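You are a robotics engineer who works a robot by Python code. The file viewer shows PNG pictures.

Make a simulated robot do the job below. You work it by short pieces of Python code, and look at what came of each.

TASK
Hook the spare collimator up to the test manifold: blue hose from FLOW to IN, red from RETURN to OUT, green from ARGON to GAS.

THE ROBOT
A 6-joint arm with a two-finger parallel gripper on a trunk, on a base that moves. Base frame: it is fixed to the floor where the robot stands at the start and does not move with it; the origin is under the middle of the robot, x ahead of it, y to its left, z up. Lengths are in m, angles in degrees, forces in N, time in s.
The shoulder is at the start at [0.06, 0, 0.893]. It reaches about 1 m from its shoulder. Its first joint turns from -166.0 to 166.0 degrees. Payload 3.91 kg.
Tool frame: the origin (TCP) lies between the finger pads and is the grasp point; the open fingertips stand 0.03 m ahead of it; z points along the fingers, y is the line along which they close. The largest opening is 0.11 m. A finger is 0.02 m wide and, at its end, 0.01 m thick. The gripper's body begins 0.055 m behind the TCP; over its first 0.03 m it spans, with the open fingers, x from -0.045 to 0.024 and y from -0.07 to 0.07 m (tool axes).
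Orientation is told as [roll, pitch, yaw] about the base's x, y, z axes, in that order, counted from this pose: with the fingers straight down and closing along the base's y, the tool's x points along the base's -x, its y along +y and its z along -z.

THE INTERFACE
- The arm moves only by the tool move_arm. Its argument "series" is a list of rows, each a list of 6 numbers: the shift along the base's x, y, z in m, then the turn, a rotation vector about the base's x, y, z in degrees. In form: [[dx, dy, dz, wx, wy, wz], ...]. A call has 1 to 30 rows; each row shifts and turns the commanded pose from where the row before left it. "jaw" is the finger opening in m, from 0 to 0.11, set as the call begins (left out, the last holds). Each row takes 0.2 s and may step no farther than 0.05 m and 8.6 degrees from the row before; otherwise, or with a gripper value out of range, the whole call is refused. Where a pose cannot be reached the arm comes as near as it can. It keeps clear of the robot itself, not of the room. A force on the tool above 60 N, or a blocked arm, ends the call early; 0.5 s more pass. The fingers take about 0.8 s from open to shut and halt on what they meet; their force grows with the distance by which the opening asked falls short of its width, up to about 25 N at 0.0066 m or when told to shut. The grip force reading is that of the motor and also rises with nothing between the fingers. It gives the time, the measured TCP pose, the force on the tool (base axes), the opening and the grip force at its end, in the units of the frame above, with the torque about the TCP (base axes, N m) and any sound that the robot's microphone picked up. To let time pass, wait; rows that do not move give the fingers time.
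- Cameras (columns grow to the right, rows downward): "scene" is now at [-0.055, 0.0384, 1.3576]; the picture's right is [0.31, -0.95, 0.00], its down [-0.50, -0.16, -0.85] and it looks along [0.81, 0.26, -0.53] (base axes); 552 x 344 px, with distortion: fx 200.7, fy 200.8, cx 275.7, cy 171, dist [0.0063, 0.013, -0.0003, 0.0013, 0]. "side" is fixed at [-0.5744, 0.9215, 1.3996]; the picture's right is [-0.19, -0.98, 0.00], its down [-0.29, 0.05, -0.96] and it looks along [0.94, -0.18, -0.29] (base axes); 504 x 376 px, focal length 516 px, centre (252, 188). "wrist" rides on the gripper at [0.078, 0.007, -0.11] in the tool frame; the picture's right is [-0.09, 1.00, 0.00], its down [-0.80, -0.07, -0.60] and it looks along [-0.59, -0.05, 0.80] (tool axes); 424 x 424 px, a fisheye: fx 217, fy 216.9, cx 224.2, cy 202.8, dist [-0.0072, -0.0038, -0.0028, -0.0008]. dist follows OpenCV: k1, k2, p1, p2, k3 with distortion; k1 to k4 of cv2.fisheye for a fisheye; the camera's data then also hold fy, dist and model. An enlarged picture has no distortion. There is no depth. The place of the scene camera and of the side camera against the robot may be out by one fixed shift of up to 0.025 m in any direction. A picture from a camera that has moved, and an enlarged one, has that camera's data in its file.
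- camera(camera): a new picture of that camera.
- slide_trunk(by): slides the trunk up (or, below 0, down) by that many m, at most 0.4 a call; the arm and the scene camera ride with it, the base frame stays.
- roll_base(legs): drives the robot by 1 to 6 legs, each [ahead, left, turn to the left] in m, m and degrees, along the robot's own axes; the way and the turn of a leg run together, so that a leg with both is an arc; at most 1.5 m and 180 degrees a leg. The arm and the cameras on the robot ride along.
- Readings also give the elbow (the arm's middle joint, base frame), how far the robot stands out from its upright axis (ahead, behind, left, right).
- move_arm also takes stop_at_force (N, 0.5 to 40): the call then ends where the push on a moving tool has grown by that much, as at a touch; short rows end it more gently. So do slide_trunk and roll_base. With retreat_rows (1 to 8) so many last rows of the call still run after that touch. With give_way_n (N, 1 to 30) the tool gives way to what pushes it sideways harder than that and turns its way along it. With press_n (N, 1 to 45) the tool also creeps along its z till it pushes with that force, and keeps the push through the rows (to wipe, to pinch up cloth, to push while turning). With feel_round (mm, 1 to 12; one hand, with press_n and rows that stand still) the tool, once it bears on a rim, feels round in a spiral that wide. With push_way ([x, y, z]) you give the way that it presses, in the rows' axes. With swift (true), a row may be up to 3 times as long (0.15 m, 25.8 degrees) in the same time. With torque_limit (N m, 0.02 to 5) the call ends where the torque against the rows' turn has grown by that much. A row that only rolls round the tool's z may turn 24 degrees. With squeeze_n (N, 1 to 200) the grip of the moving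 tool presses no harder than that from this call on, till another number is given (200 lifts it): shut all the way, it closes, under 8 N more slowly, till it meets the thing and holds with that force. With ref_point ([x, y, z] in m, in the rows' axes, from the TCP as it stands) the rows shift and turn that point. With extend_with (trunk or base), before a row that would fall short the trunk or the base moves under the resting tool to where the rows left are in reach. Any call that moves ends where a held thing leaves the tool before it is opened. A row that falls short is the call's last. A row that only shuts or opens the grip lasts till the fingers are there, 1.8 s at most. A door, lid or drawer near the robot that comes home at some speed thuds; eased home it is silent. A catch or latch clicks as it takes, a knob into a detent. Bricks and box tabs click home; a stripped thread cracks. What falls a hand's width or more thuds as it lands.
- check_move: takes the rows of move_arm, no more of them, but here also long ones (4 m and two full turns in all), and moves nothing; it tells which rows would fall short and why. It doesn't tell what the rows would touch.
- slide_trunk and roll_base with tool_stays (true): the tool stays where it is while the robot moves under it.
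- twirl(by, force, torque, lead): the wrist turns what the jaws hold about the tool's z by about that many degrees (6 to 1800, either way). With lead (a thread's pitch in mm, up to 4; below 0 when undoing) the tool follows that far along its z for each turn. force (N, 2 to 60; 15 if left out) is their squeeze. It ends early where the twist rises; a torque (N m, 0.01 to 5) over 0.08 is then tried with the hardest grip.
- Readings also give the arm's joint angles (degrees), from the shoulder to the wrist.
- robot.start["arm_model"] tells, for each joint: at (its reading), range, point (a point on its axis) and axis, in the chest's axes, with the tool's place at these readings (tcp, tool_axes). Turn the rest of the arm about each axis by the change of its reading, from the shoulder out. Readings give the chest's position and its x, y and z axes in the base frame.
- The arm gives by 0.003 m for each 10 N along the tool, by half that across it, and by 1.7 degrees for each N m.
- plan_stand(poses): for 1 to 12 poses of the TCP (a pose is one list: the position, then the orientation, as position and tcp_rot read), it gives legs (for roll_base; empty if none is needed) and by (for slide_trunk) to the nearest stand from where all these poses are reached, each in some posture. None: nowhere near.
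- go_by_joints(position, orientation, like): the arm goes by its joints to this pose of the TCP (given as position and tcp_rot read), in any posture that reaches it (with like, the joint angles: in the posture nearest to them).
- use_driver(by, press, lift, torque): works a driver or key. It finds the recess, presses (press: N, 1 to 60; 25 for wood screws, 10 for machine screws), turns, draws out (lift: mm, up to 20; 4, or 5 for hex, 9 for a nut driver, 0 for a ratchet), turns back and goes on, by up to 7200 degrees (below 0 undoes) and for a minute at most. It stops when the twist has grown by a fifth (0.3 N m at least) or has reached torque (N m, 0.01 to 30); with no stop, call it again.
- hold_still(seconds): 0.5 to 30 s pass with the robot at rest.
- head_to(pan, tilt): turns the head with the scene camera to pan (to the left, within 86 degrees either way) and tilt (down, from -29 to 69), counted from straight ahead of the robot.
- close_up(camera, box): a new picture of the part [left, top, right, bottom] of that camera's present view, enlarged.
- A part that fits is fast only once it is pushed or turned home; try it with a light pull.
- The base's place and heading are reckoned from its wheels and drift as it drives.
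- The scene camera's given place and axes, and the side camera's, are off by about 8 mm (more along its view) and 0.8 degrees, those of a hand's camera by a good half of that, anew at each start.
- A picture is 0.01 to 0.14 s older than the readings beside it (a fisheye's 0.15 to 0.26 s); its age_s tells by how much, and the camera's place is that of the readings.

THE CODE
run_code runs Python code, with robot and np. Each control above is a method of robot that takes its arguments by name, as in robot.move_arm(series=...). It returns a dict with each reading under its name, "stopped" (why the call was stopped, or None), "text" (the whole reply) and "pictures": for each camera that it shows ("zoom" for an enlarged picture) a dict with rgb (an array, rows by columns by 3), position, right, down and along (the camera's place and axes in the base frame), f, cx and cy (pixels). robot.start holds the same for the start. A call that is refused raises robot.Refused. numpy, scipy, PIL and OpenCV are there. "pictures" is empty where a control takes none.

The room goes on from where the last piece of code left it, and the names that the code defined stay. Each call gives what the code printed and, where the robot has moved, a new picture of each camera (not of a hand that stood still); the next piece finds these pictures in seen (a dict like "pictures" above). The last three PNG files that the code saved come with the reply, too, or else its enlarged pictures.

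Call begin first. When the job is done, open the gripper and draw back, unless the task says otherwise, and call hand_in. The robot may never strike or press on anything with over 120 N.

Request:
begin()

```text
The code runs in /workdir/runs/start0.
t: 0.0
position: [0.5094, 0.277, 1.1841]
tcp_rot: [0.0, 0.1, 1.6]
ft_force: [-0.3, 0.1, -0.2]
torque: [0.02, 0.01, 0.02]
width: 0.1104
finger_force: 0.0
joint angles: [-38.6, 30.4, 0.0, 35.5, 0.0, 114.1, 36.9]
elbow: [0.1964, 0.1111, 1.288]
trunk travel left (down, up): [-0.308, 0.232]
robot x, y, heading: [0.0005, -0.001, -0.1]
stands out: [0.561, 0.28, 0.383, 0.28]
chest position: [0.001, 0.0016, 0.8938]
chest axes: [[1.0, 0.0, -0.0009], [0.0, 1.0, -0.001], [0.0009, 0.001, 1.0]]
head pan, tilt: [18.0, 31.9]
at 0 s; pictures: scene, wrist, side
```

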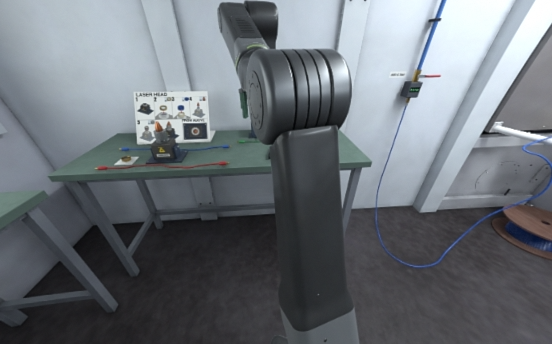

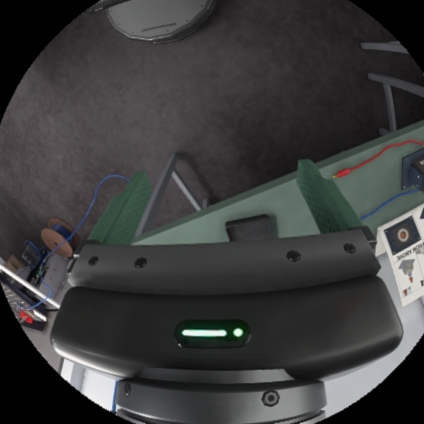

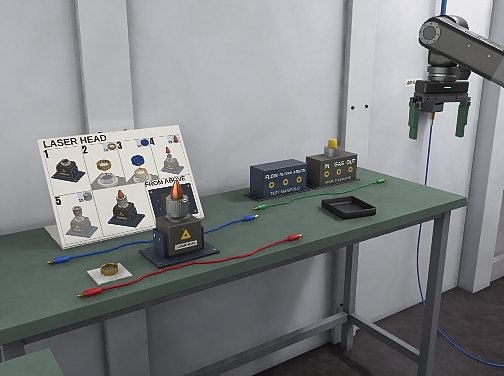

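```python
print(robot.start.keys())
print(robot.start["arm_model"])
for k,v in robot.start["pictures"].items():
    print(k,{a:b for a,b in v.items() if a!='rgb'})
r=robot.close_up(camera="side",box=[235,125,395,235])
r=robot.close_up(camera="side",box=[30,120,310,310])
```

```text
dict_keys(['stopped', 'text', 't', 'position', 'tcp_rot', 'ft_force', 'torque', 'width', 'finger_force', 'joint angles', 'elbow', 'trunk travel left (down, up)', 'robot x, y, heading', 'stands out', 'chest position', 'chest axes', 'head pan, tilt', 'pictures', 'arm_model'])
{'at': [-38.57, 30.37, 0.0, 35.49, 0.0, 114.14, 36.94], 'range': [[-164.0, 164.0], [-84.0, 118.0], [0.0, 0.0], [2.0, 152.0], [-164.0, 164.0], [-115.0, 115.0], [-172.0, 172.0]], 'point': [[0.0594, -0.0007, -0.1798], [0.0592, -0.0009, 0.0002], [0.1101, 0.0397, 0.1116], [0.1951, 0.1074, 0.3967], [0.2933, 0.1856, 0.3983], [0.5085, 0.2739, 0.4987], [0.5086, 0.274, 0.4287]], 'axis': [[0.0009, 0.001, -1.0], [-0.6234, 0.7819, 0.0002], [0.0, 0.0, 0.0], [-0.6234, 0.7819, 0.0002], [0.7132, 0.5685, 0.4101], [-0.6234, 0.7819, 0.0002], [0.0008, 0.0009, -1.0]], 'slides': [False, False, False, False, False, False, False], 'tcp': [0.5087, 0.2741, 0.2937], 'tool_axes': [[-0.9996, -0.0283, -0.0008], [-0.0283, 0.9996, 0.0009], [0.0008, 0.0009, -1.0]]}
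scene {'position': array([-0.055 ,  0.0384,  1.3576]), 'right': array([ 3.093e-01, -9.510e-01,  7.000e-04]), 'down': array([-0.5038, -0.1644, -0.848 ]), 'along': array([ 0.8066,  0.2619, -0.5299]), 'f': 200.7, 'cx': 275.7, 'cy': 171.0, 'fy': 200.8, 'dist': array([ 0.0063,  0.013 , -0.0003,  0.0013,  0.    ]), 'model': 'radial', 'age_s': 0.079}
wrist {'position': array([0.4315, 0.2811, 1.2939]), 'right': array([ 0.0592,  0.9982, -0.0011]), 'down': array([ 0.8031, -0.047 ,  0.5939]), 'along': array([ 0.5929, -0.0361, -0.8045]), 'f': 217.0, 'cx': 224.2, 'cy': 202.8, 'fy': 216.9, 'dist': array([-0.0072, -0.0038, -0.0028, -0.0008]), 'model': 'fisheye', 'age_s': 0.194}
side {'position': array([-0.5744,  0.9215,  1.3996]), 'right': array([-0.1865, -0.9825,  0.    ]), 'down': array([-0.2851,  0.0541, -0.957 ]), 'along': array([ 0.9402, -0.1784, -0.2902]), 'f': 516.5, 'cx': 252.0, 'cy': 188.0, 'age_s': 0.077}
at 0 s; pictures: 002_zoom.png, 003_zoom.png
```

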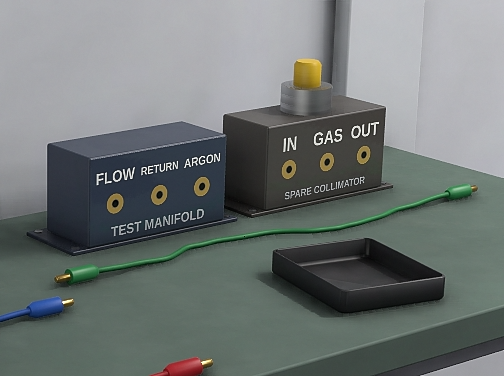

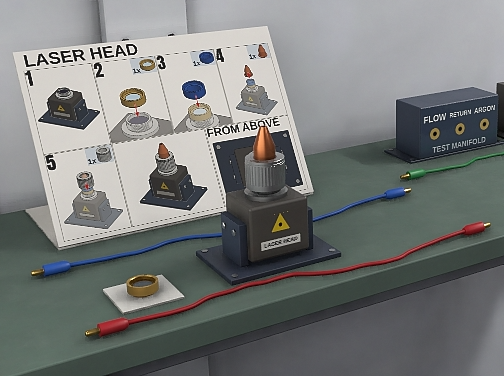

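```python
import cv2
from PIL import Image
from scipy.spatial.transform import Rotation as Rot
np.set_printoptions(precision=4,suppress=True)
def ray(p,u,v):
    f=p['f']; fy=p.get('fy',f)
    K=np.array([[f,0,p['cx']],[0,fy,p['cy']],[0,0,1.]])
    m=p.get('model')
    pt=np.array([[[u,v]]],float)
    if m=='fisheye':
        xd=(u-p['cx'])/f; yd=(v-p['cy'])/fy
        td=np.hypot(xd,yd); k=p['dist']; t=td
        for _ in range(20):
            t=td/(1+k[0]*t**2+k[1]*t**4+k[2]*t**6+k[3]*t**8)
        s=np.sin(t)/td if td>1e-9 else 1
        c=np.array([xd*s,yd*s,np.cos(t)])
    elif m=='radial':
        x,y=cv2.undistortPoints(pt,K,np.array(p['dist']))[0,0]; c=np.array([x,y,1])
    else:
        c=np.array([(u-p['cx'])/f,(v-p['cy'])/fy,1])
    d=c[0]*np.array(p['right'])+c[1]*np.array(p['down'])+c[2]*np.array(p['along'])
    return np.array(p['position']),d/np.linalg.norm(d)
def proj(p,X):
    d=np.array(X)-np.array(p['position'])
    c=np.array([d@p['right'],d@p['down'],d@p['along']])
    f=p['f']; fy=p.get('fy',f); m=p.get('model')
    if m=='fisheye':
        r=np.hypot(c[0],c[1]); t=np.arctan2(r,c[2]); k=p['dist']
        td=t*(1+k[0]*t**2+k[1]*t**4+k[2]*t**6+k[3]*t**8)
        return np.array([p['cx']+f*td*c[0]/r,p['cy']+fy*td*c[1]/r])
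    x,y=c[0]/c[2],c[1]/c[2]
    if m=='radial':
        k1,k2,p1,p2,k3=p['dist']; r2=x*x+y*y; s=1+k1*r2+k2*r2**2+k3*r2**3
        x,y=x*s+2*p1*x*y+p2*(r2+2*x*x), y*s+p1*(r2+2*y*y)+2*p2*x*y
    return np.array([p['cx']+f*x,p['cy']+fy*y])
def tri(rays):
    A=np.zeros((3,3));b=np.zeros(3)
    for o,d in rays:
        M=np.eye(3)-np.outer(d,d);A+=M;b+=M@o
    X=np.linalg.solve(A,b)
    return X,[float(np.linalg.norm(np.cross(X-o,d))) for o,d in rays]
def onz(p,u,v,z):
    o,d=ray(p,u,v); return o+d*(z-o[2])/d[2]
S0=robot.start['pictures']
r=robot.close_up(camera="scene",box=[50,80,280,200]); z1=r['pictures']['zoom']
print({a:b for a,b in z1.items() if a!='rgb'}, z1['rgb'].shape)
print(tri([ray(S0['side'],301,235.5),ray(S0['scene'],229,163)]))
print(tri([ray(S0['side'],78,296),ray(S0['scene'],96,169)]))
print(tri([ray(S0['side'],467,197),ray(S0['scene'],372,162)]))
print(tri([ray(S0['side'],301,235.5),ray(S0['wrist'],333,177)]))
```

```text
{'position': array([-0.055 ,  0.0384,  1.3576]), 'right': array([ 0.3093, -0.951 ,  0.0007]), 'down': array([-0.5038, -0.1644, -0.848 ]), 'along': array([ 0.8066,  0.2619, -0.5299]), 'f': 492.6, 'cx': 541.4, 'cy': 249.0, 'age_s': 0.079} (347, 552, 3)
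(array([0.7142, 0.5375, 0.8539]), [0.0018402930051476714, 0.0018402930051478427])
(array([0.4615, 1.1011, 0.8585]), [0.0024703881069444854, 0.002470388106944388])
(array([ 1.0042, -0.1608,  0.8297]), [0.004916502743203647, 0.004916502743203705])
(array([0.6904, 0.5414, 0.8617]), [0.005036303429935105, 0.005036303429935199])
at 0 s; pictures: 004_zoom.png
```

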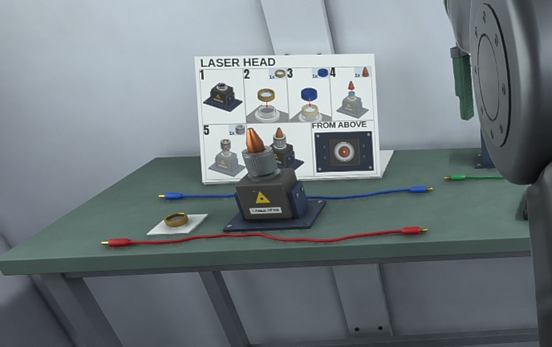

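```python
sd=S0['side']
for n,(u,v) in dict(edgeR=(467,197),edgeL=(0,331),edgeM=(250,260),redL=(78,296),redR=(301,235.5),blueL=(48,262),blueR=(260,215),greenL=(253,214),greenR=(386,180),manFL=(263,204),manFR=(306,195),manBL=(250,197),colFL=(319,191),colFR=(356,183),tray1=(321,209),tray2=(343,224),tray3=(376,218),head=(180,258),backR=(350,165)).items():
    print(n,onz(sd,u,v,0.85))
```

```text
edgeR [ 0.9615 -0.1288  0.85  ]
edgeL [0.3683 1.2343 0.85  ]
edgeM [0.5948 0.7048 0.85  ]
redL [0.4831 1.1052 0.85  ]
redR [0.728 0.534 0.85 ]
blueL [0.6771 1.2011 0.85  ]
blueR [0.9156 0.6133 0.85  ]
greenL [0.9288 0.6331 0.85  ]
greenR [1.2143 0.055  0.85  ]
manFL [1.0192 0.5819 0.85  ]
manFR [1.0877 0.4132 0.85  ]
manBL [1.1019 0.6105 0.85  ]
colFL [1.1247 0.3537 0.85  ]
colFR [1.1969 0.1844 0.85  ]
tray1 [0.9347 0.4081 0.85  ]
tray2 [0.7922 0.386  0.85  ]
tray3 [0.8225 0.268  0.85  ]
head [0.6397 0.8769 0.85  ]
backR [1.4623 0.1063 0.85  ]
at 0 s; pictures: none, as the robot has not moved
```

```python
r=robot.slide_trunk(by=0.2); print(r['text'])
r=robot.roll_base(legs=[[0,0,23.5],[0.45,0.10,0]]); print(r['text'])
r=robot.head_to(pan=0,tilt=40)
```

```text
t: 2.9
position: [0.5116, 0.2757, 1.3846]
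tcp_rot: [0.0, 0.1, 1.6]
ft_force: [-0.7, -0.3, 0.2]
torque: [-0.03, -0.01, 0.01]
width: 0.1104
finger_force: 0.1
joint angles: [-38.6, 30.5, 0.0, 35.2, 0.0, 114.4, 37.0]
elbow: [0.1967, 0.1097, 1.4878]
trunk travel left (down, up): [-0.508, 0.032]
robot x, y, heading: [0.0005, -0.001, -0.1]
stands out: [0.562, 0.28, 0.383, 0.28]
chest position: [0.0018, 0.001, 1.0909]
chest axes: [[1.0, 0.0, -0.001], [0.0, 1.0, -0.0011], [0.001, 0.0011, 1.0]]
head pan, tilt: [18.0, 31.9]
t: 7.0
position: [0.7383, 0.7198, 1.3866]
tcp_rot: [-0.1, 0.0, 24.5]
ft_force: [0.1, -0.2, -0.1]
torque: [0.02, -0.03, 0.0]
width: 0.1104
finger_force: 0.0
joint angles: [-38.7, 30.3, 0.0, 35.2, 0.0, 114.5, 37.0]
elbow: [0.5148, 0.4417, 1.4873]
trunk travel left (down, up): [-0.507, 0.033]
robot x, y, heading: [0.3745, 0.2645, 23.1]
stands out: [0.559, 0.28, 0.383, 0.28]
chest position: [0.3767, 0.2677, 1.091]
chest axes: [[0.9214, 0.3887, -0.0003], [-0.3887, 0.9214, -0.0009], [-0.0001, 0.0009, 1.0]]
head pan, tilt: [18.0, 31.9]
at 8 s; pictures: scene, wrist, side
```

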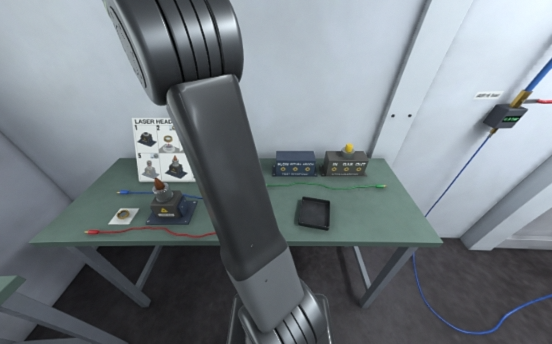

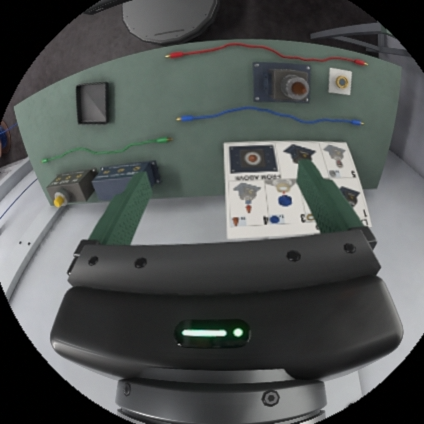

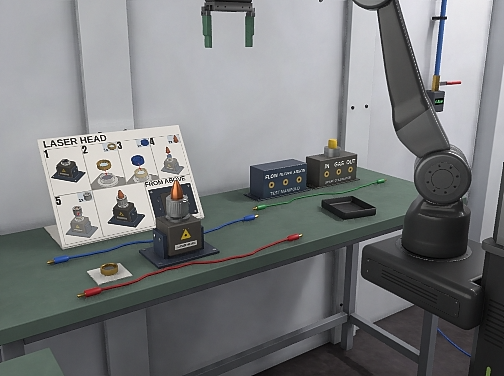

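```python
H=23.1
def Rz(d): return Rot.from_euler('z',d,degrees=True).as_matrix()
RW=Rz(H)
def W(p): return RW.T@np.array(p,float)      # base -> work
def B(p): return RW@np.array(p,float)        # work -> base
R0=np.diag([-1.,1,-1])
def Rrpy(rpy): return Rot.from_euler('xyz',rpy,degrees=True).as_matrix()@R0
def Rw(yaw=0,tilt=0,roll=0): return Rrpy([roll,-tilt,H+yaw])
def rpy(R): return Rot.from_matrix(R@R0).as_euler('xyz',degrees=True)
last=r
def upd(r):
    global last; last=r; return r
def pose(r=None):
    r=r or last
    return np.array(r['position'],float),Rrpy(r['tcp_rot'])
def st(r=None):
    r=r or last
    e=np.array(r['tcp_rot'])-[0,0,H]
    print('t',r['t'],'W',W(r['position']),'rpy',e,'F',W(r['ft_force']).round(1),'T',W(r['torque']).round(2),'w',r['width'],'ff',r['finger_force'],'J',r['joint angles'],'stop',r['stopped'], *[f"{k}={r[k]}" for k in r if 'sound' in k or 'heard' in k])
def rows_between(p0,Ra,p1,Rb,step=0.03,astep=6):
    dp=p1-p0; rv=Rot.from_matrix(Rb@Ra.T).as_rotvec(degrees=True)
    n=max(1,int(np.ceil(max(np.linalg.norm(dp)/step,np.linalg.norm(rv)/astep))))
    return [list(map(float,np.r_[dp/n,rv/n]))]*n
def path_rows(wps,step=0.03,astep=6):
    p,R=pose(); rows=[]
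    for pw,Rn in wps:
        pn=B(pw); Rn=R if Rn is None else Rn
        rows+=rows_between(p,R,pn,Rn,step,astep); p,R=pn,Rn
    return rows
def go(wps,step=0.03,astep=6,**kw):
    rows=path_rows(wps,step,astep)
    for i in range(0,len(rows),30):
        r=upd(robot.move_arm(series=rows[i:i+30],**kw))
        if r['stopped']: print('STOPPED',r['text']); break
    st(); return r
def chk(wps):
    rows=path_rows(wps,0.2,30)
    print(robot.check_move(series=rows)['text'])
print(W(last['position']), W(last['chest position']))
sc=seen['scene']; wr=seen['wrist']; sd=seen['side']
for n,a,b,c in [('greenL',(268,185),(171,140),(253,214)),('greenR',(386,187),(42,162),(386,180)),('redL',(83,232),(368,63),(78,296)),('blueL',(116,192),(366,123),(48,262))]:
    X,e=tri([ray(sc,*a),ray(wr,*b)]); print(n,W(X),np.round(e,4),W(onz(wr,*b,0.857)),W(onz(sd,*c,0.857)))
chk([([0.98,0.0,1.15],Rw(0,25))])
```

```text
[0.964  0.3726 1.3849] [0.4521 0.1    1.0918]
greenL [1.128  0.1579 0.8121] [0.0266 0.0266] [1.0989 0.1958 0.857 ] [1.0865 0.2287 0.857 ]
greenR [ 1.1045 -0.4463  0.8328] [0.0063 0.0063] [ 1.0928 -0.4072  0.857 ] [ 1.1219 -0.4068  0.857 ]
redL [0.8366 0.8216 0.8729] [0.001 0.001] [0.8349 0.8341 0.857 ] [0.8646 0.8301 0.857 ]
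blueL [1.0432 0.8328 0.8732] [0.0057 0.0057] [1.0459 0.8513 0.857 ] [1.0779 0.8421 0.857 ]
every row is in reach
at 8 s; pictures: scene, wrist, side
```

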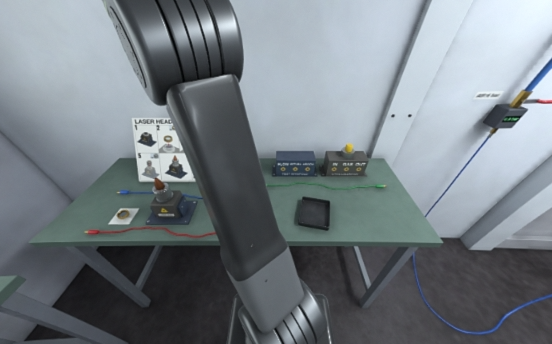

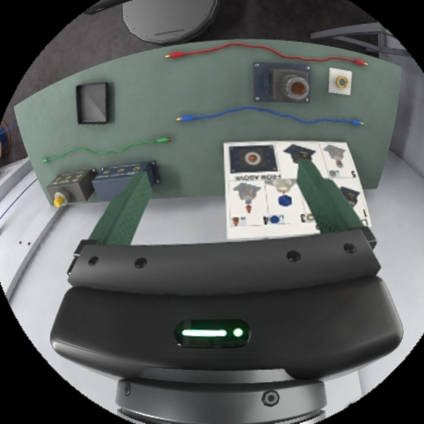

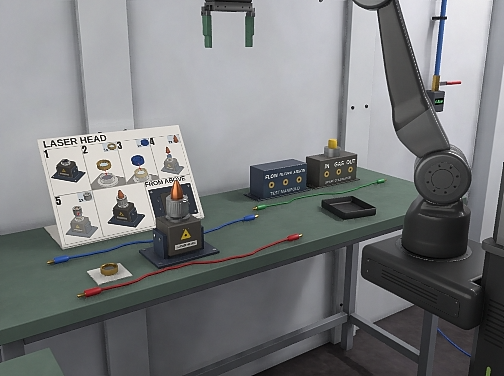

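```python
go([([0.98,0.04,1.25],Rw(0,15)),([1.0,0.04,1.06],Rw(0,25))])
def shot(cam='wrist'):
    p=robot.camera(camera=cam)['pictures'][cam]; return p
def zoom(cam,box):
    return robot.close_up(camera=cam,box=[int(b) for b in box])['pictures']['zoom']
def save(p,name,scale=1,rot=False):
    im=Image.fromarray(np.asarray(p['rgb'],np.uint8))
    if scale!=1: im=im.resize((int(im.width*scale),int(im.height*scale)),Image.BICUBIC)
    if rot: im=im.rotate(180)
    im.save(name)
```

```text
t 13.0 W [0.9974 0.0394 1.0622] rpy [  0.1 -24.7   0.3] F [-0.1  0.1 -0.1] T [-0.01 -0.01  0.  ] w 0.1104 ff 0.0 J [-1.1, 25.1, 0.0, 101.2, -0.3, 28.8, 0.8] stop None
at 13 s; pictures: scene, wrist, side
```

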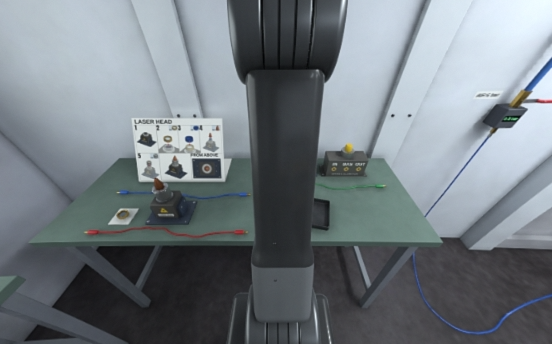

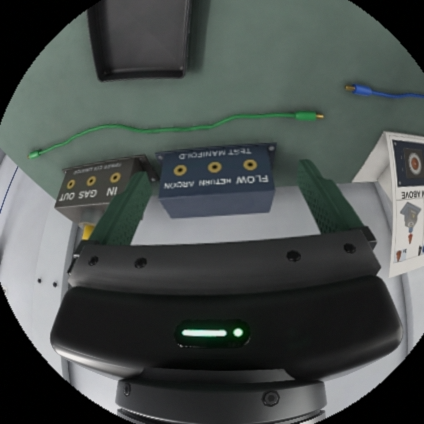

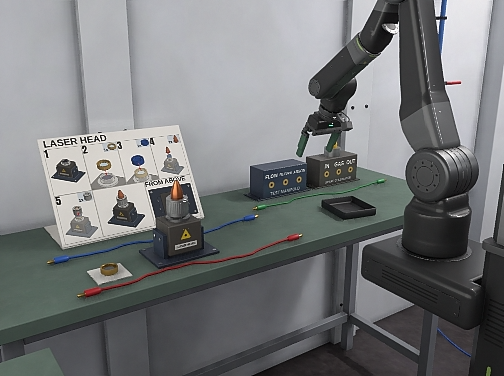

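```python
views=[]
def rec(tag,p):
    views.append(dict(tag=tag,p=p,pose=pose())); return p
w=rec('w0',seen['wrist'])
z=rec('z0man',zoom('wrist',[150,110,290,230])); print({a:b for a,b in z.items() if a!='rgb'}, z['rgb'].shape)
z=rec('z0green',zoom('wrist',[275,85,345,145])); print({a:b for a,b in z.items() if a!='rgb'}, z['rgb'].shape)
z=rec('z0col',zoom('wrist',[45,130,165,250])); print({a:b for a,b in z.items() if a!='rgb'}, z['rgb'].shape)
print({a:b for a,b in w.items() if a!='rgb'})
```

```text
{'position': array([0.7909, 0.3879, 1.1292]), 'right': array([-0.3229,  0.9456,  0.0381]), 'down': array([0.4677, 0.1245, 0.8751]), 'along': array([ 0.8228,  0.3004, -0.4825]), 'f': 591.3, 'cx': 225.7, 'cy': 314.1, 'age_s': 0.185} (424, 424, 3)
{'position': array([0.7909, 0.3879, 1.1292]), 'right': array([-0.3229,  0.9456,  0.0381]), 'down': array([0.4677, 0.1245, 0.8751]), 'along': array([ 0.8228,  0.3004, -0.4825]), 'f': 907.4, 'cx': -222.4, 'cy': 653.2, 'age_s': 0.185} (424, 424, 3)
{'position': array([0.7909, 0.3879, 1.1292]), 'right': array([-0.3229,  0.9456,  0.0381]), 'down': array([0.4677, 0.1245, 0.8751]), 'along': array([ 0.8228,  0.3004, -0.4825]), 'f': 477.4, 'cx': 557.6, 'cy': 254.4, 'age_s': 0.185} (424, 424, 3)
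{'position': array([0.7909, 0.3879, 1.1292]), 'right': array([-0.3229,  0.9456,  0.0381]), 'down': array([0.4677, 0.1245, 0.8751]), 'along': array([ 0.8228,  0.3004, -0.4825]), 'f': 217.0, 'cx': 224.2, 'cy': 202.8, 'fy': 216.9, 'dist': array([-0.0072, -0.0038, -0.0028, -0.0008]), 'model': 'fisheye', 'age_s': 0.185}
at 13 s; pictures: 013_zoom.png, 014_zoom.png, 015_zoom.png
```

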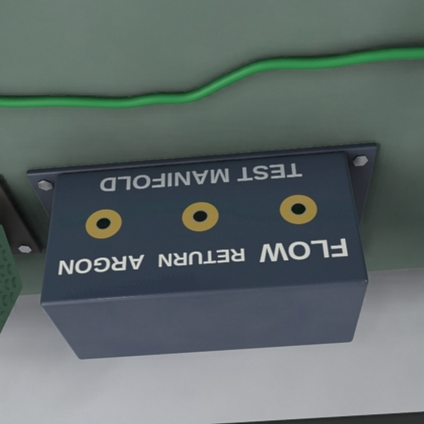

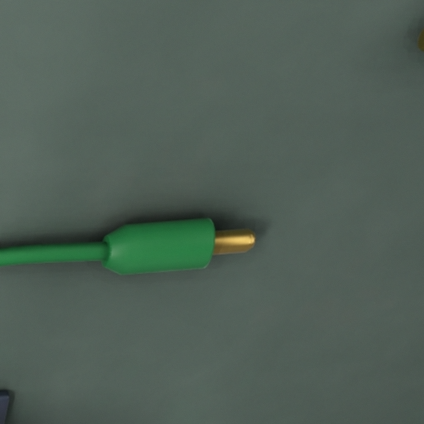

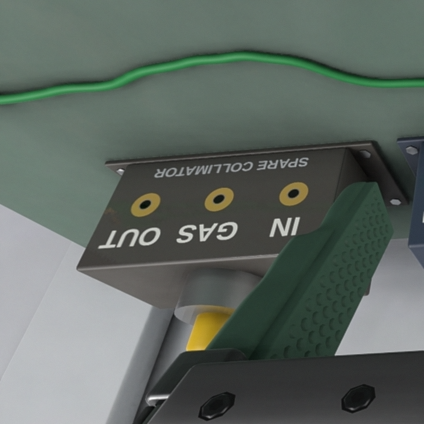

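```python
def rings(p,minarea=60):
    im=np.asarray(p['rgb'],np.uint8); f=cv2.GaussianBlur(im.astype(np.float32),(0,0),1.0)
    g=(f[...,0]+f[...,1])/2-f[...,2]
    m=((g>35)&(f[...,0]>f[...,1]*0.98)&(f[...,0]<f[...,1]*1.45)).astype(np.uint8)
    cs,h=cv2.findContours(m,cv2.RETR_CCOMP,cv2.CHAIN_APPROX_NONE); out=[]
    for i,c in enumerate(cs):
        if h[0][i][3]==-1 and h[0][i][2]!=-1 and len(c)>15 and cv2.contourArea(c)>minarea:
            e=cv2.fitEllipse(c); a=np.pi*e[1][0]*e[1][1]/4
            if abs(a/cv2.contourArea(c)-1)<0.04: out.append((e[0][0],e[0][1],e[1][0],e[1][1]))
    return sorted(out)
for v in views[1:]: print(v['tag'],np.round(rings(v['p']),1))
go([([1.02,-0.2,1.06],Rw(0,25))])
w=rec('w1',shot())
z=rec('z1col',zoom('wrist',[150,110,290,230])); print(np.round(rings(z),1))
```

```text
z0man [[103.1 223.5  26.9  35. ]
 [199.9 216.2  27.6  34.9]
 [297.9 209.   27.7  35.7]]
z0green []
z0col [[145.2 204.6  18.9  31.5]
 [218.7 199.1  19.7  30.7]
 [293.2 193.5  20.7  30. ]]
t 15.9 W [ 1.0191 -0.2005  1.0591] rpy [  0.1 -25.3  -0.1] F [ 0.3 -0.5  1.1] T [ 0.02 -0.02  0.01] w 0.1104 ff 0.0 J [28.1, 36.6, 0.0, 79.4, 17.3, 42.7, -38.8] stop None
[[ 78.7 202.8  28.7  38.3]
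 [180.5 194.5  29.5  38. ]
 [284.  186.   29.9  38.5]]
at 16 s; pictures: scene, wrist, side, 018_zoom.png
```

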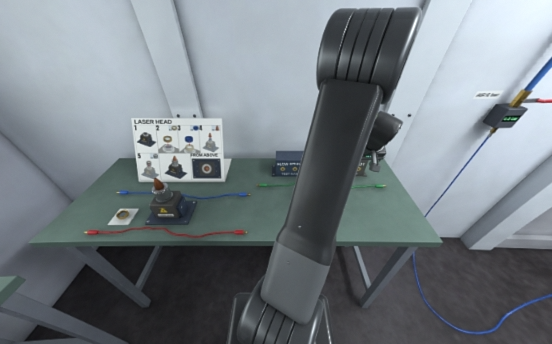

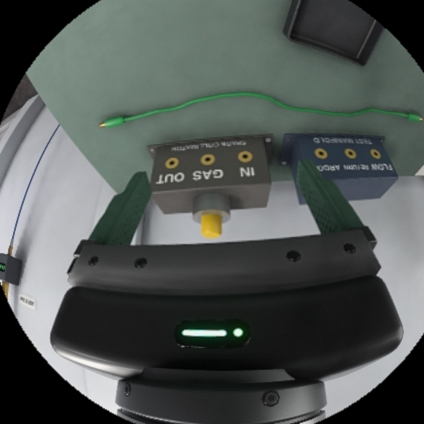

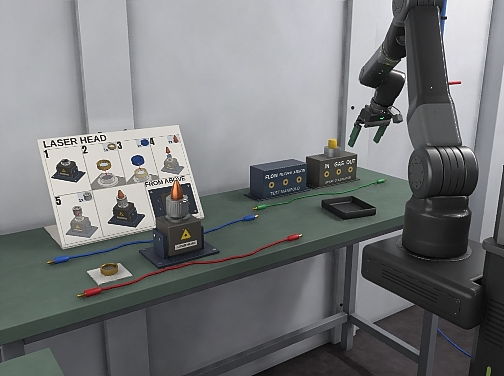

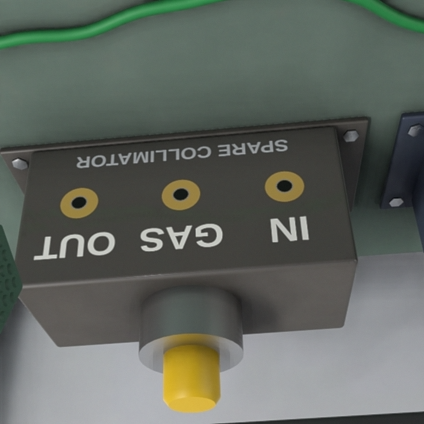

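```python
z=rec('z1man',zoom('wrist',[295,105,400,210])); print(np.round(rings(z),1))
V={v['tag']:v['p'] for v in views}
SK={}
for names,a,b in [(['ARGON','RETURN','FLOW'],'z0man','z1man'),(['OUT','GAS','IN'],'z0col','z1col')]:
    ra,rb=rings(V[a]),rings(V[b])
    for i,n in enumerate(names):
        X,e=tri([ray(V[a],*ra[i][:2]),ray(V[b],*rb[i][:2])]); SK[n]=X; print(n,W(X),np.round(e,4))
for v in views:
    p,R=v['pose']; c=v['p']
    print(v['tag'],R.T@(c['position']-p),R.T@c['right'],R.T@c['down'],R.T@c['along'])
```

```text
[[ 74.6 242.1  23.6  33.8]
 [166.8 234.8  22.9  35.7]
 [260.8 227.1  22.2  37.8]]
ARGON [ 1.1662 -0.0418  0.9024] [0.0007 0.0007]
RETURN [1.1669 0.0181 0.9022] [0.0008 0.0008]
FLOW [1.1673 0.078  0.9021] [0.0008 0.0008]
OUT [ 1.164  -0.2893  0.9033] [0.0007 0.0007]
GAS [ 1.1646 -0.2302  0.9031] [0.0007 0.0007]
IN [ 1.1651 -0.1709  0.9029] [0.0007 0.0007]
w0 [ 0.079   0.0079 -0.1101] [-0.0879  0.9961  0.0002] [-0.8006 -0.0704 -0.5951] [-0.5928 -0.0525  0.8037]
z0man [ 0.079   0.0079 -0.1101] [-0.0879  0.9961  0.0002] [-0.8006 -0.0704 -0.5951] [-0.5928 -0.0525  0.8037]
z0green [ 0.079   0.0079 -0.1101] [-0.0879  0.9961  0.0002] [-0.8006 -0.0704 -0.5951] [-0.5928 -0.0525  0.8037]
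z0col [ 0.079   0.0079 -0.1101] [-0.0879  0.9961  0.0002] [-0.8006 -0.0704 -0.5951] [-0.5928 -0.0525  0.8037]
w1 [ 0.0777  0.009  -0.1106] [-0.089   0.996  -0.0003] [-0.8016 -0.0719 -0.5936] [-0.5913 -0.0526  0.8048]
z1col [ 0.0777  0.009  -0.1106] [-0.089   0.996  -0.0003] [-0.8016 -0.0719 -0.5936] [-0.5913 -0.0526  0.8048]
z1man [ 0.0777  0.009  -0.1106] [-0.089   0.996  -0.0003] [-0.8016 -0.0719 -0.5936] [-0.5913 -0.0526  0.8048]
at 16 s; pictures: 020_zoom.png
```

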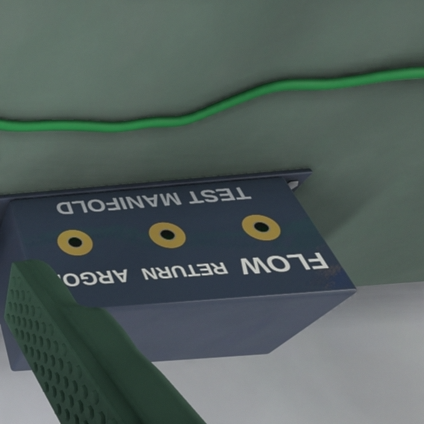

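```python
for i in range(3):
    r=upd(robot.hold_still(seconds=0.5)); st(); c=shot(); p,R=pose()
    print(W(c['position']),R.T@(c['position']-p),R.T@c['along'])
print(r['text'])
```

```text
t 16.4 W [ 1.0191 -0.2005  1.0591] rpy [  0.1 -25.3  -0.1] F [-0.3  1.1 -0.8] T [ 0.04 -0.01  0.  ] w 0.1104 ff 0.0 J [28.1, 36.6, 0.0, 79.4, 17.3, 42.7, -38.8] stop None
[ 0.9017 -0.1914  1.1258] [ 0.0777  0.0091 -0.1105] [-0.5911 -0.0526  0.8048]
t 16.9 W [ 1.0191 -0.2005  1.059 ] rpy [  0.1 -25.3  -0.1] F [ 0.1 -0.9  0.3] T [-0.04  0.04 -0.01] w 0.1104 ff 0.0 J [28.1, 36.6, 0.0, 79.4, 17.3, 42.7, -38.8] stop None
[ 0.9017 -0.1915  1.1258] [ 0.0776  0.009  -0.1106] [-0.5911 -0.0526  0.8048]
t 17.4 W [ 1.0191 -0.2005  1.059 ] rpy [  0.1 -25.3  -0.1] F [0.2 0.5 0. ] T [-0.03 -0.04 -0.02] w 0.1104 ff 0.0 J [28.1, 36.6, 0.0, 79.4, 17.3, 42.7, -38.8] stop None
[ 0.9017 -0.1915  1.1258] [ 0.0776  0.009  -0.1106] [-0.5911 -0.0526  0.8048]
t: 17.4
position: [1.0161, 0.2154, 1.059]
tcp_rot: [0.1, -25.3, 23.0]
ft_force: [0.0, 0.5, 0.0]
mean force: [0.08, -0.1, -0.09]
torque: [-0.01, -0.05, -0.02]
width: 0.1104
finger_force: 0.0
joint angles: [28.1, 36.6, 0.0, 79.4, 17.3, 42.7, -38.8]
elbow: [0.6469, 0.273, 1.4683]
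trunk travel left (down, up): [-0.507, 0.033]
robot x, y, heading: [0.3746, 0.2645, 23.1]
stands out: [0.591, 0.28, 0.28, 0.366]
chest position: [0.3782, 0.2675, 1.0923]
chest axes: [[0.9214, 0.3887, -0.0011], [-0.3887, 0.9214, 0.0009], [0.0013, -0.0004, 1.0]]
head pan, tilt: [0.0, 40.0]
at 17 s; pictures: scene, wrist, side
```

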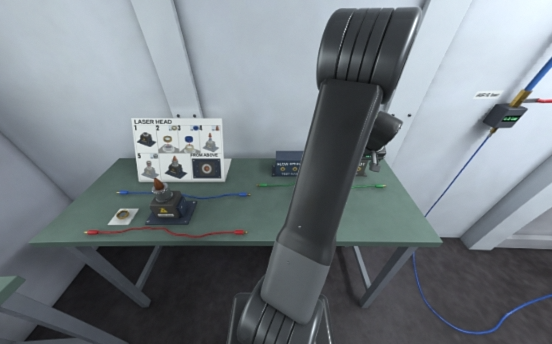

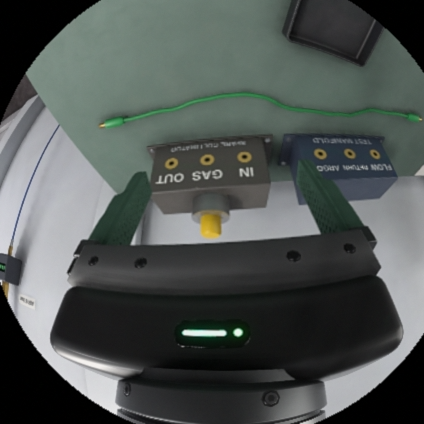

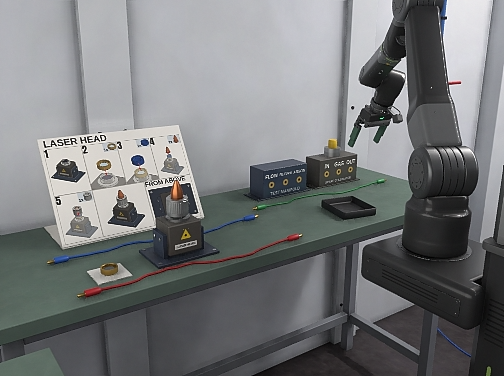

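```python
obs=[]
def observe(names=None,half=35,verbose=False):
    w=shot(); ps=pose(); got=[]
    for n in (names or SK):
        u,v=proj(w,SK[n])
        if not(half<u<424-half and half<v<235) or np.hypot(u-212,v-212)>190: continue
        z=zoom('wrist',[u-half,v-half,u-half+2*half,v+half])
        rs=rings(z,300)
        if not rs: continue
        q=proj(z,SK[n]); rs.sort(key=lambda e:np.hypot(e[0]-q[0],e[1]-q[1])); e=rs[0]
        if np.hypot(e[0]-q[0],e[1]-q[1])>60: continue
        zz={k:z[k] for k in z if k!='rgb'}
        obs.append(dict(n=n,uv=np.array(e[:2]),ell=e,z=zz,pose=ps)); got.append(n)
    print(got)
observe()
for pw,R in [([1.06,-0.2,1.0],Rw(0,35)),([1.05,-0.25,1.03],Rw(40,25)),([1.05,-0.08,1.03],Rw(-40,25)),([1.1,-0.08,1.09],Rw(0,0)),([1.05,-0.03,1.03],Rw(40,25)),([1.06,0.02,1.0],Rw(0,35)),([1.05,0.1,1.03],Rw(-40,25)),([1.08,0.02,0.98],Rw(0,15))]:
    go([(pw,R)]); upd(robot.hold_still(seconds=0.5)); observe()
save(shot(),'a.png')
```

```text
['ARGON', 'RETURN', 'FLOW', 'OUT', 'GAS', 'IN']
t 18.5 W [ 1.061  -0.1988  1.0005] rpy [ -0.4 -35.1   0.1] F [-0.5 -0.2  0.2] T [ 0.01 -0.04  0.02] w 0.1104 ff 0.1 J [28.3, 44.0, 0.0, 78.8, 33.3, 29.5, -53.7] stop None
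['ARGON', 'RETURN', 'OUT', 'GAS', 'IN']
t 20.8 W [ 1.0494 -0.2512  1.031 ] rpy [  0.3 -25.   39.5] F [-0.7 -0.1 -1.5] T [-0.03  0.02 -0.02] w 0.1104 ff 0.0 J [35.0, 50.3, 0.0, 57.7, 26.2, 67.6, -84.2] stop None
['ARGON', 'RETURN', 'OUT', 'GAS', 'IN']
t 25.1 W [ 1.0496 -0.0784  1.0299] rpy [ -0.5 -24.8 -39. ] F [-0.  -0.3 -0.5] T [ 0.01 -0.   -0.01] w 0.1104 ff 0.1 J [7.1, 37.3, 0.0, 92.7, -26.0, 31.4, 52.0] stop None
['ARGON', 'RETURN', 'OUT', 'GAS', 'IN']
t 27.7 W [ 1.1014 -0.0806  1.0899] rpy [ 0.4  0.  -0.2] F [0.3 0.1 0.8] T [ 0.02 -0.01  0.  ] w 0.1104 ff 0.1 J [10.7, 45.4, 0.0, 58.0, 0.4, 76.6, -10.8] stop None
['ARGON', 'RETURN', 'FLOW', 'OUT', 'IN']
t 30.2 W [ 1.0489 -0.0313  1.0297] rpy [ -0.3 -25.   40.2] F [-0.3  0.4 -0.1] T [-0.01  0.02  0.  ] w 0.1104 ff 0.1 J [14.5, 37.8, 0.0, 81.4, 27.2, 48.8, -70.8] stop None
['ARGON', 'RETURN', 'FLOW', 'IN']
t 32.6 W [1.0601 0.0207 0.9988] rpy [ -0.2 -35.1  -0.1] F [ 1.   0.1 -0.3] T [-0.02 -0.01  0.  ] w 0.1104 ff 0.1 J [1.2, 37.2, 0.0, 98.7, 3.9, 8.9, -5.0] stop None
['ARGON', 'RETURN', 'FLOW', 'OUT', 'GAS', 'IN']
t 35.7 W [1.0509 0.1    1.0287] rpy [ -0.4 -24.9 -39.7] F [-0.1  0.9 -0.6] T [ 0.02 -0.03  0.02] w 0.1104 ff 0.1 J [-13.6, 36.3, 0.0, 95.9, -34.1, 37.4, 78.7] stop None
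['ARGON', 'RETURN', 'FLOW', 'OUT', 'GAS', 'IN']
t 38.5 W [1.0794 0.0193 0.9809] rpy [  0.6 -15.5  -0.5] F [ 0.1  0.3 -0.3] T [ 0.01 -0.01 -0.04] w 0.1104 ff 0.0 J [1.5, 43.3, 0.0, 84.1, 1.6, 37.2, -2.6] stop None
['ARGON', 'RETURN', 'FLOW', 'OUT', 'GAS', 'IN']
at 39 s; pictures: scene, wrist, side, a.png
```

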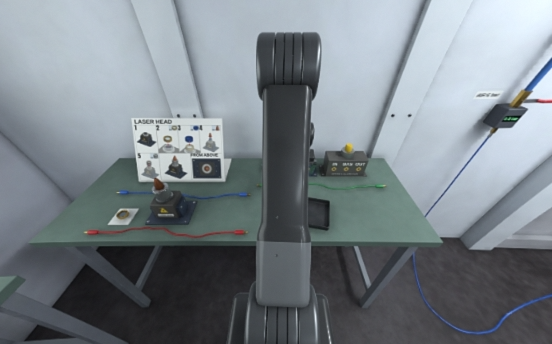

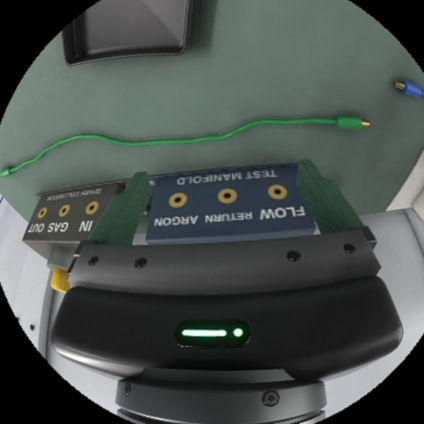

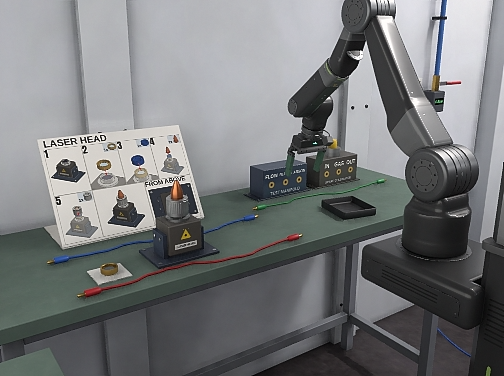

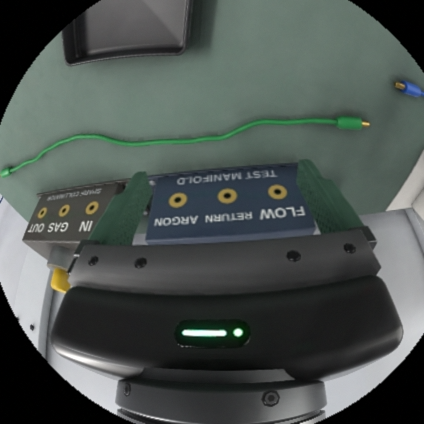

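```python
from scipy.optimize import least_squares
def camR(c): return np.c_[c['right'],c['down'],c['along']]
rel=[(o['pose'][1].T@(o['z']['position']-o['pose'][0]), o['pose'][1].T@camR(o['z'])) for o in obs]
tm=np.mean([a for a,b in rel],0); Rm=Rot.from_matrix([b for a,b in rel]).mean().as_matrix()
print(tm,np.std([a for a,b in rel],0)); print(Rm)
names=list(SK)
def corr(c,x,mode,ps=None):
    c=dict(c)
    if mode=='cam': p,R=np.array(c['position']),camR(c)
    else: p,R=ps[0]+ps[1]@tm, ps[1]@Rm
    c['position']=p+R@x[:3]; R=R@Rot.from_rotvec(x[3:6]).as_matrix()
    c['right'],c['down'],c['along']=R.T; return c
def res(x,mode):
    out=[]
    for o in obs:
        c=corr(o['z'],x,mode,o['pose']); i=names.index(o['n']); X=x[6+3*i:9+3*i]
        d=np.linalg.norm(X-c['position']); oo,dd=ray(c,*o['uv'])
        out+=list(np.cross(X-oo,dd)*1000)
    return np.array(out)
for mode in ['cam','tcp']:
    s=least_squares(res,np.r_[np.zeros(6),np.concatenate([SK[n] for n in names])],args=(mode,),loss='soft_l1',f_scale=0.5)
    print(mode,'rms mm',np.sqrt(np.mean(s.fun**2)*3),s.x[:3],np.degrees(s.x[3:6]))
    for i,n in enumerate(names): print(n,W(s.x[6+3*i:9+3*i]))
    globals()['sol_'+mode]=s.x
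```

```text
[ 0.0784  0.0068 -0.1095] [0.0006 0.0012 0.0009]
[[-0.0878 -0.8012 -0.5919]
 [ 0.9961 -0.0707 -0.0521]
 [-0.0001 -0.5942  0.8043]]
cam rms mm 0.8899398001296485 [-0.     -0.0018  0.0043] [-0.3094  0.4259 -0.0745]
ARGON [ 1.1717 -0.0411  0.8997]
RETURN [1.1715 0.0185 0.8998]
FLOW [1.1711 0.0782 0.9002]
OUT [ 1.1727 -0.2903  0.899 ]
GAS [ 1.1728 -0.2305  0.899 ]
IN [ 1.1722 -0.1705  0.8993]
tcp rms mm 0.6473285811563189 [ 0.0016 -0.0071  0.005 ] [-0.6788  0.2461 -0.1604]
ARGON [ 1.173  -0.0402  0.8947]
RETURN [1.1731 0.02   0.8946]
FLOW [1.1734 0.0804 0.8941]
OUT [ 1.173  -0.2906  0.8952]
GAS [ 1.173  -0.2305  0.8951]
IN [ 1.1729 -0.1706  0.895 ]
at 39 s; pictures: none, as the robot has not moved
```

```python
go([([1.0,0.1,1.0],Rw(0,15))])
fz={}
zero=[[0,0,0,0,0,0]]
fz['oL']=(zoom('wrist',[105,160,175,230]),last['width']); fz['oR']=(zoom('wrist',[280,145,350,215]),last['width'])
upd(robot.move_arm(series=zero*6,jaw=0.02)); st()
fz['c']=(zoom('wrist',[175,135,285,245]),last['width'])
for k,(z,wd) in fz.items(): save(z,f'f_{k}.png',2)
```

```text
t 40.3 W [0.9981 0.1001 1.0004] rpy [ -0.1 -14.6   0. ] F [ 0.1  0.6 -0.1] T [ 0.01 -0.03 -0.03] w 0.1104 ff 0.0 J [-9.1, 33.6, 0.0, 99.3, -4.3, 32.7, 12.1] stop None
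t 42.2 W [0.998  0.1007 1.    ] rpy [ -0.2 -14.9   0.1] F [ 0.   0.3 -0.5] T [0.02 0.01 0.02] w 0.0197 ff 0.0 J [-9.2, 33.6, 0.0, 99.5, -4.5, 32.2, 12.4] stop None
at 42 s; pictures: scene, wrist, side, f_oL.png, f_oR.png, f_c.png
```

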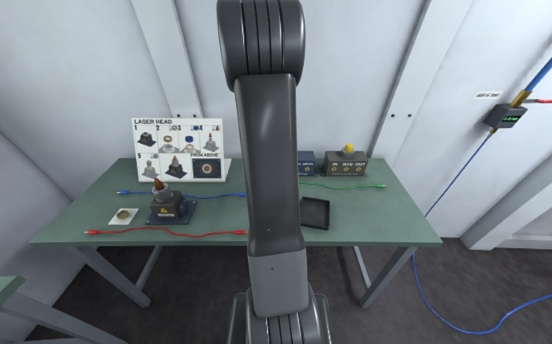

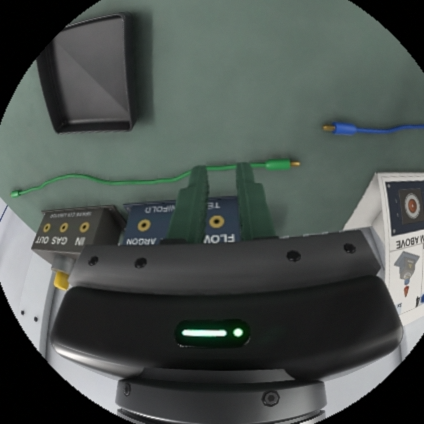

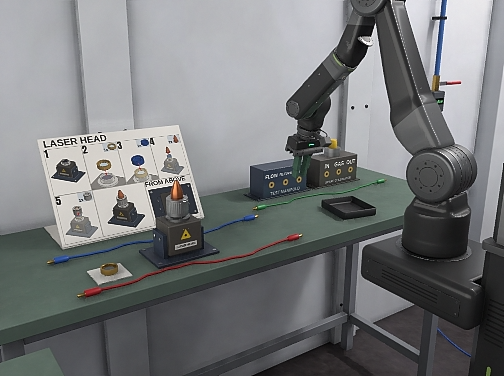

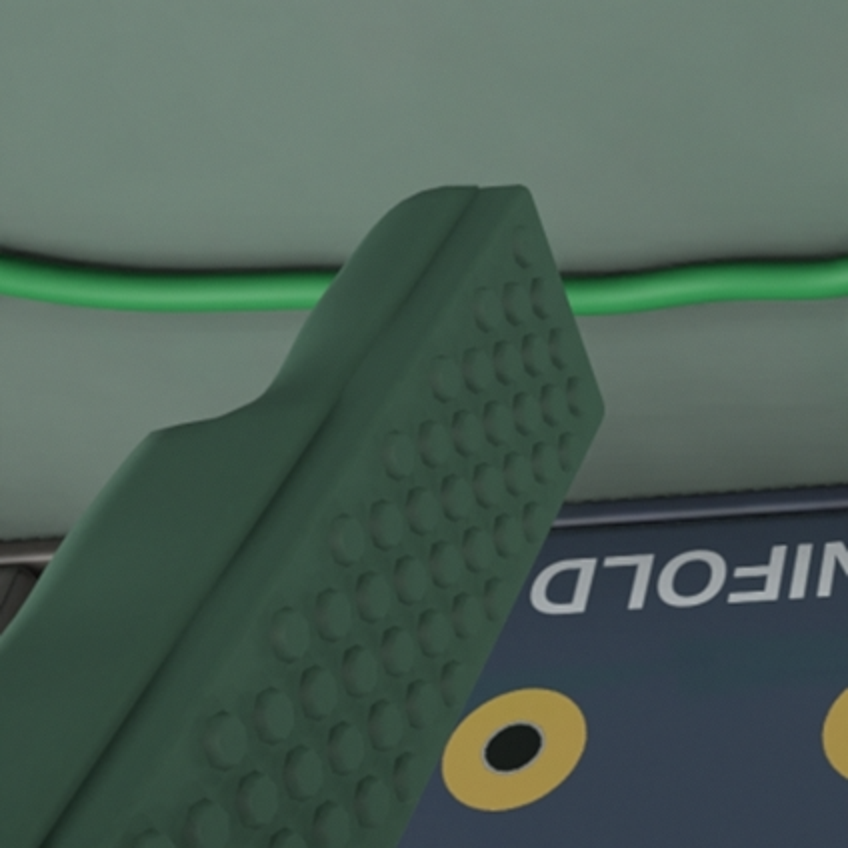

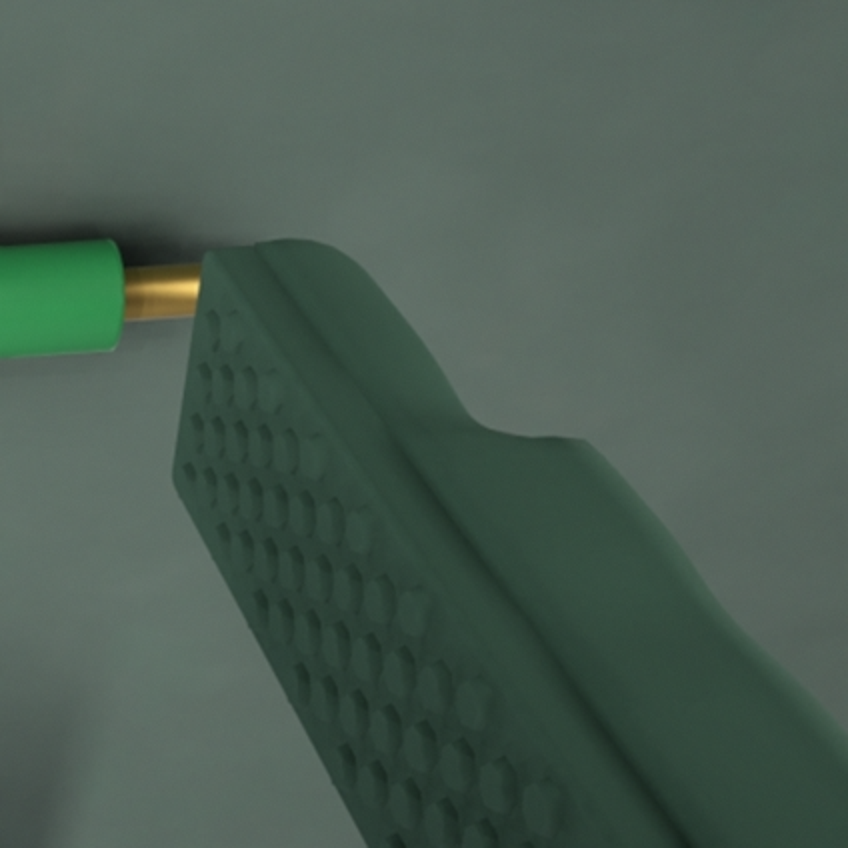

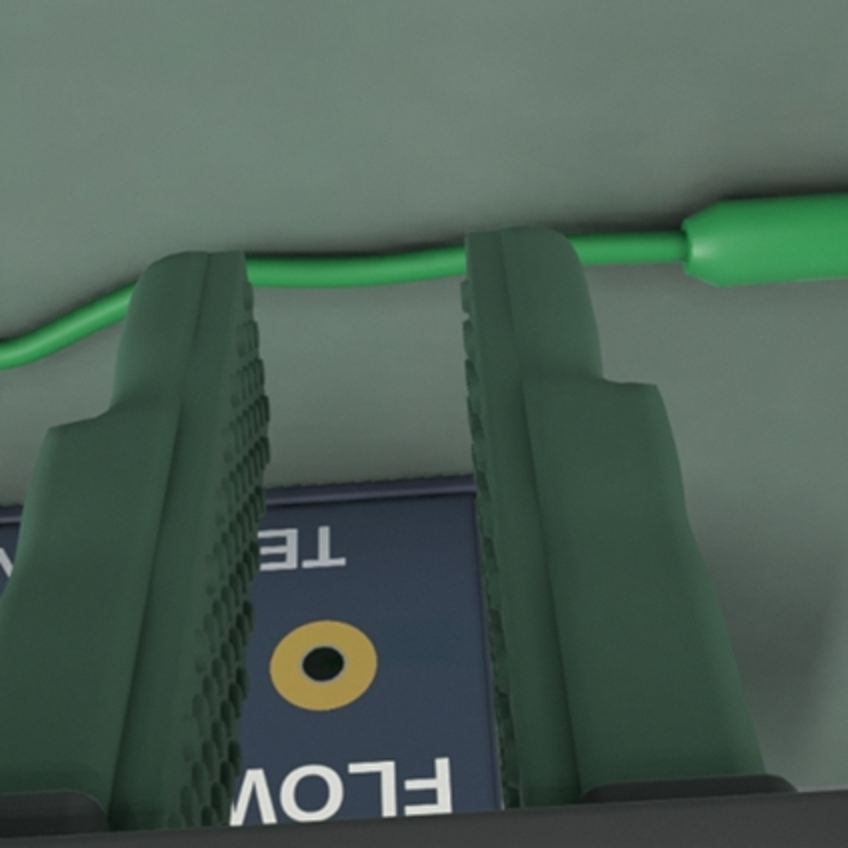

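```python
I3=(np.zeros(3),np.eye(3))
fo=[('oL',(527,186),-1,'near'),('oL',(605,412),-1,'far'),('oR',(205,253),1,'near'),('oR',(172,478),1,'far'),('c',(244,252),-1,'near'),('c',(467,235),1,'near')]
for lab,x in [('none',np.zeros(6)),('cam',sol_cam),('tcp',sol_tcp)]:
    for which in ['near','far']:
        rs=[]
        for k,uv,s,wh in fo:
            if wh!=which: continue
            z,wd=fz[k]; c=corr(z,x,'tcp',I3); o,d=ray(c,uv[0]/2-0.25,uv[1]/2-0.25); rs.append((o-[0,s*wd/2,0],d))
        X,e=tri(rs); print(lab,which,X,np.round(e,4))
```

```text
none near [ 0.0124 -0.0012  0.025 ] [0.0003 0.0004 0.0005 0.0007]
none far [-0.0066 -0.0014  0.0254] [0.0001 0.0001]
cam near [ 0.0105 -0.0003  0.0292] [0.0002 0.0002 0.0006 0.0007]
cam far [-0.0085 -0.0003  0.0295] [0. 0.]
tcp near [0.0133 0.001  0.0324] [0.0001 0.0002 0.0006 0.0007]
tcp far [-0.0057  0.0009  0.0326] [0.0001 0.0001]
at 42 s; pictures: none, as the robot has not moved
```

```python
def corr2(c,x,ps,a=0.5):
    c=dict(c)
    p1,R1=np.array(c['position']),camR(c); p2,R2=ps[0]+ps[1]@tm, ps[1]@Rm
    p=a*p1+(1-a)*p2; R=R2@Rot.from_rotvec(a*Rot.from_matrix(R2.T@R1).as_rotvec()).as_matrix()
    c['position']=p+R@x[:3]; R=R@Rot.from_rotvec(x[3:6]).as_matrix()
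    c['right'],c['down'],c['along']=R.T; return c
def res2(x,a):
    out=[]
    for o in obs:
        c=corr2(o['z'],x,o['pose'],a); i=names.index(o['n']); X=x[6+3*i:9+3*i]
        oo,dd=ray(c,*o['uv']); out+=list(np.cross(X-oo,dd)*1000)
    for k,uv,s,wh in fo:
        z,wd=fz[k]; c=corr2(z,x,I3,0); o,d=ray(c,uv[0]/2-0.25,uv[1]/2-0.25)
        X=np.array([0.0095 if wh=='near' else -0.0095,s*(wd/2+0.0002),0.0297]); out+=list(3*np.cross(X-o,d)*1000)
    return np.array(out)
sols={}
for a in [0,0.25,0.5,0.75,1]:
    s=least_squares(res2,sol_cam,args=(a,),loss='soft_l1',f_scale=1.0); sols[a]=s.x
    print(a,'rms mm',np.sqrt(np.mean(s.fun[:-18]**2)*3),np.sqrt(np.mean(s.fun[-18:]**2)*3)/3,s.x[:3],np.degrees(s.x[3:6]))
    print(np.array([W(s.x[6+3*i:9+3*i]) for i in range(6)]).T)
```

```text
0 rms mm 0.8828577631974457 0.3121690082590846 [ 0.0004 -0.0013  0.0043] [-0.3354  0.4397 -0.0824]
[[ 1.1735  1.1734  1.1739  1.1744  1.1739  1.1739]
 [-0.0404  0.0196  0.0799 -0.2906 -0.2304 -0.1704]
 [ 0.8991  0.8992  0.8987  0.8985  0.8988  0.8989]]
0.25 rms mm 0.67624689918845 0.3085666418641847 [ 0.0004 -0.0013  0.0043] [-0.3266  0.4319 -0.0902]
[[ 1.1731  1.173   1.1732  1.1741  1.1737  1.1735]
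 [-0.0405  0.0195  0.0795 -0.2904 -0.2303 -0.1704]
 [ 0.8994  0.8995  0.8993  0.8988  0.899   0.8992]]
0.5 rms mm 0.5961662864942263 0.304639534593015 [ 0.0004 -0.0012  0.0043] [-0.3148  0.4147 -0.101 ]
[[ 1.1727  1.1726  1.1725  1.1736  1.1734  1.1732]
 [-0.0406  0.0192  0.0792 -0.2902 -0.2303 -0.1703]
 [ 0.8997  0.8997  0.8998  0.8991  0.8993  0.8994]]
0.75 rms mm 0.6876189280313141 0.30112507555127516 [ 0.0005 -0.0012  0.0044] [-0.2951  0.394  -0.1106]
[[ 1.1723  1.1722  1.1719  1.1732  1.1731  1.1727]
 [-0.0408  0.019   0.0788 -0.29   -0.2302 -0.1703]
 [ 0.8999  0.9     0.9003  0.8994  0.8995  0.8997]]
1 rms mm 0.8993018511656503 0.2986714880040208 [ 0.0005 -0.0011  0.0044] [-0.2664  0.3764 -0.1159]
[[ 1.1719  1.1717  1.1712  1.1728  1.1729  1.1723]
 [-0.0409  0.0187  0.0784 -0.2899 -0.2302 -0.1702]
 [ 0.9002  0.9003  0.9008  0.8996  0.8997  0.8999]]
at 42 s; pictures: none, as the robot has not moved
```

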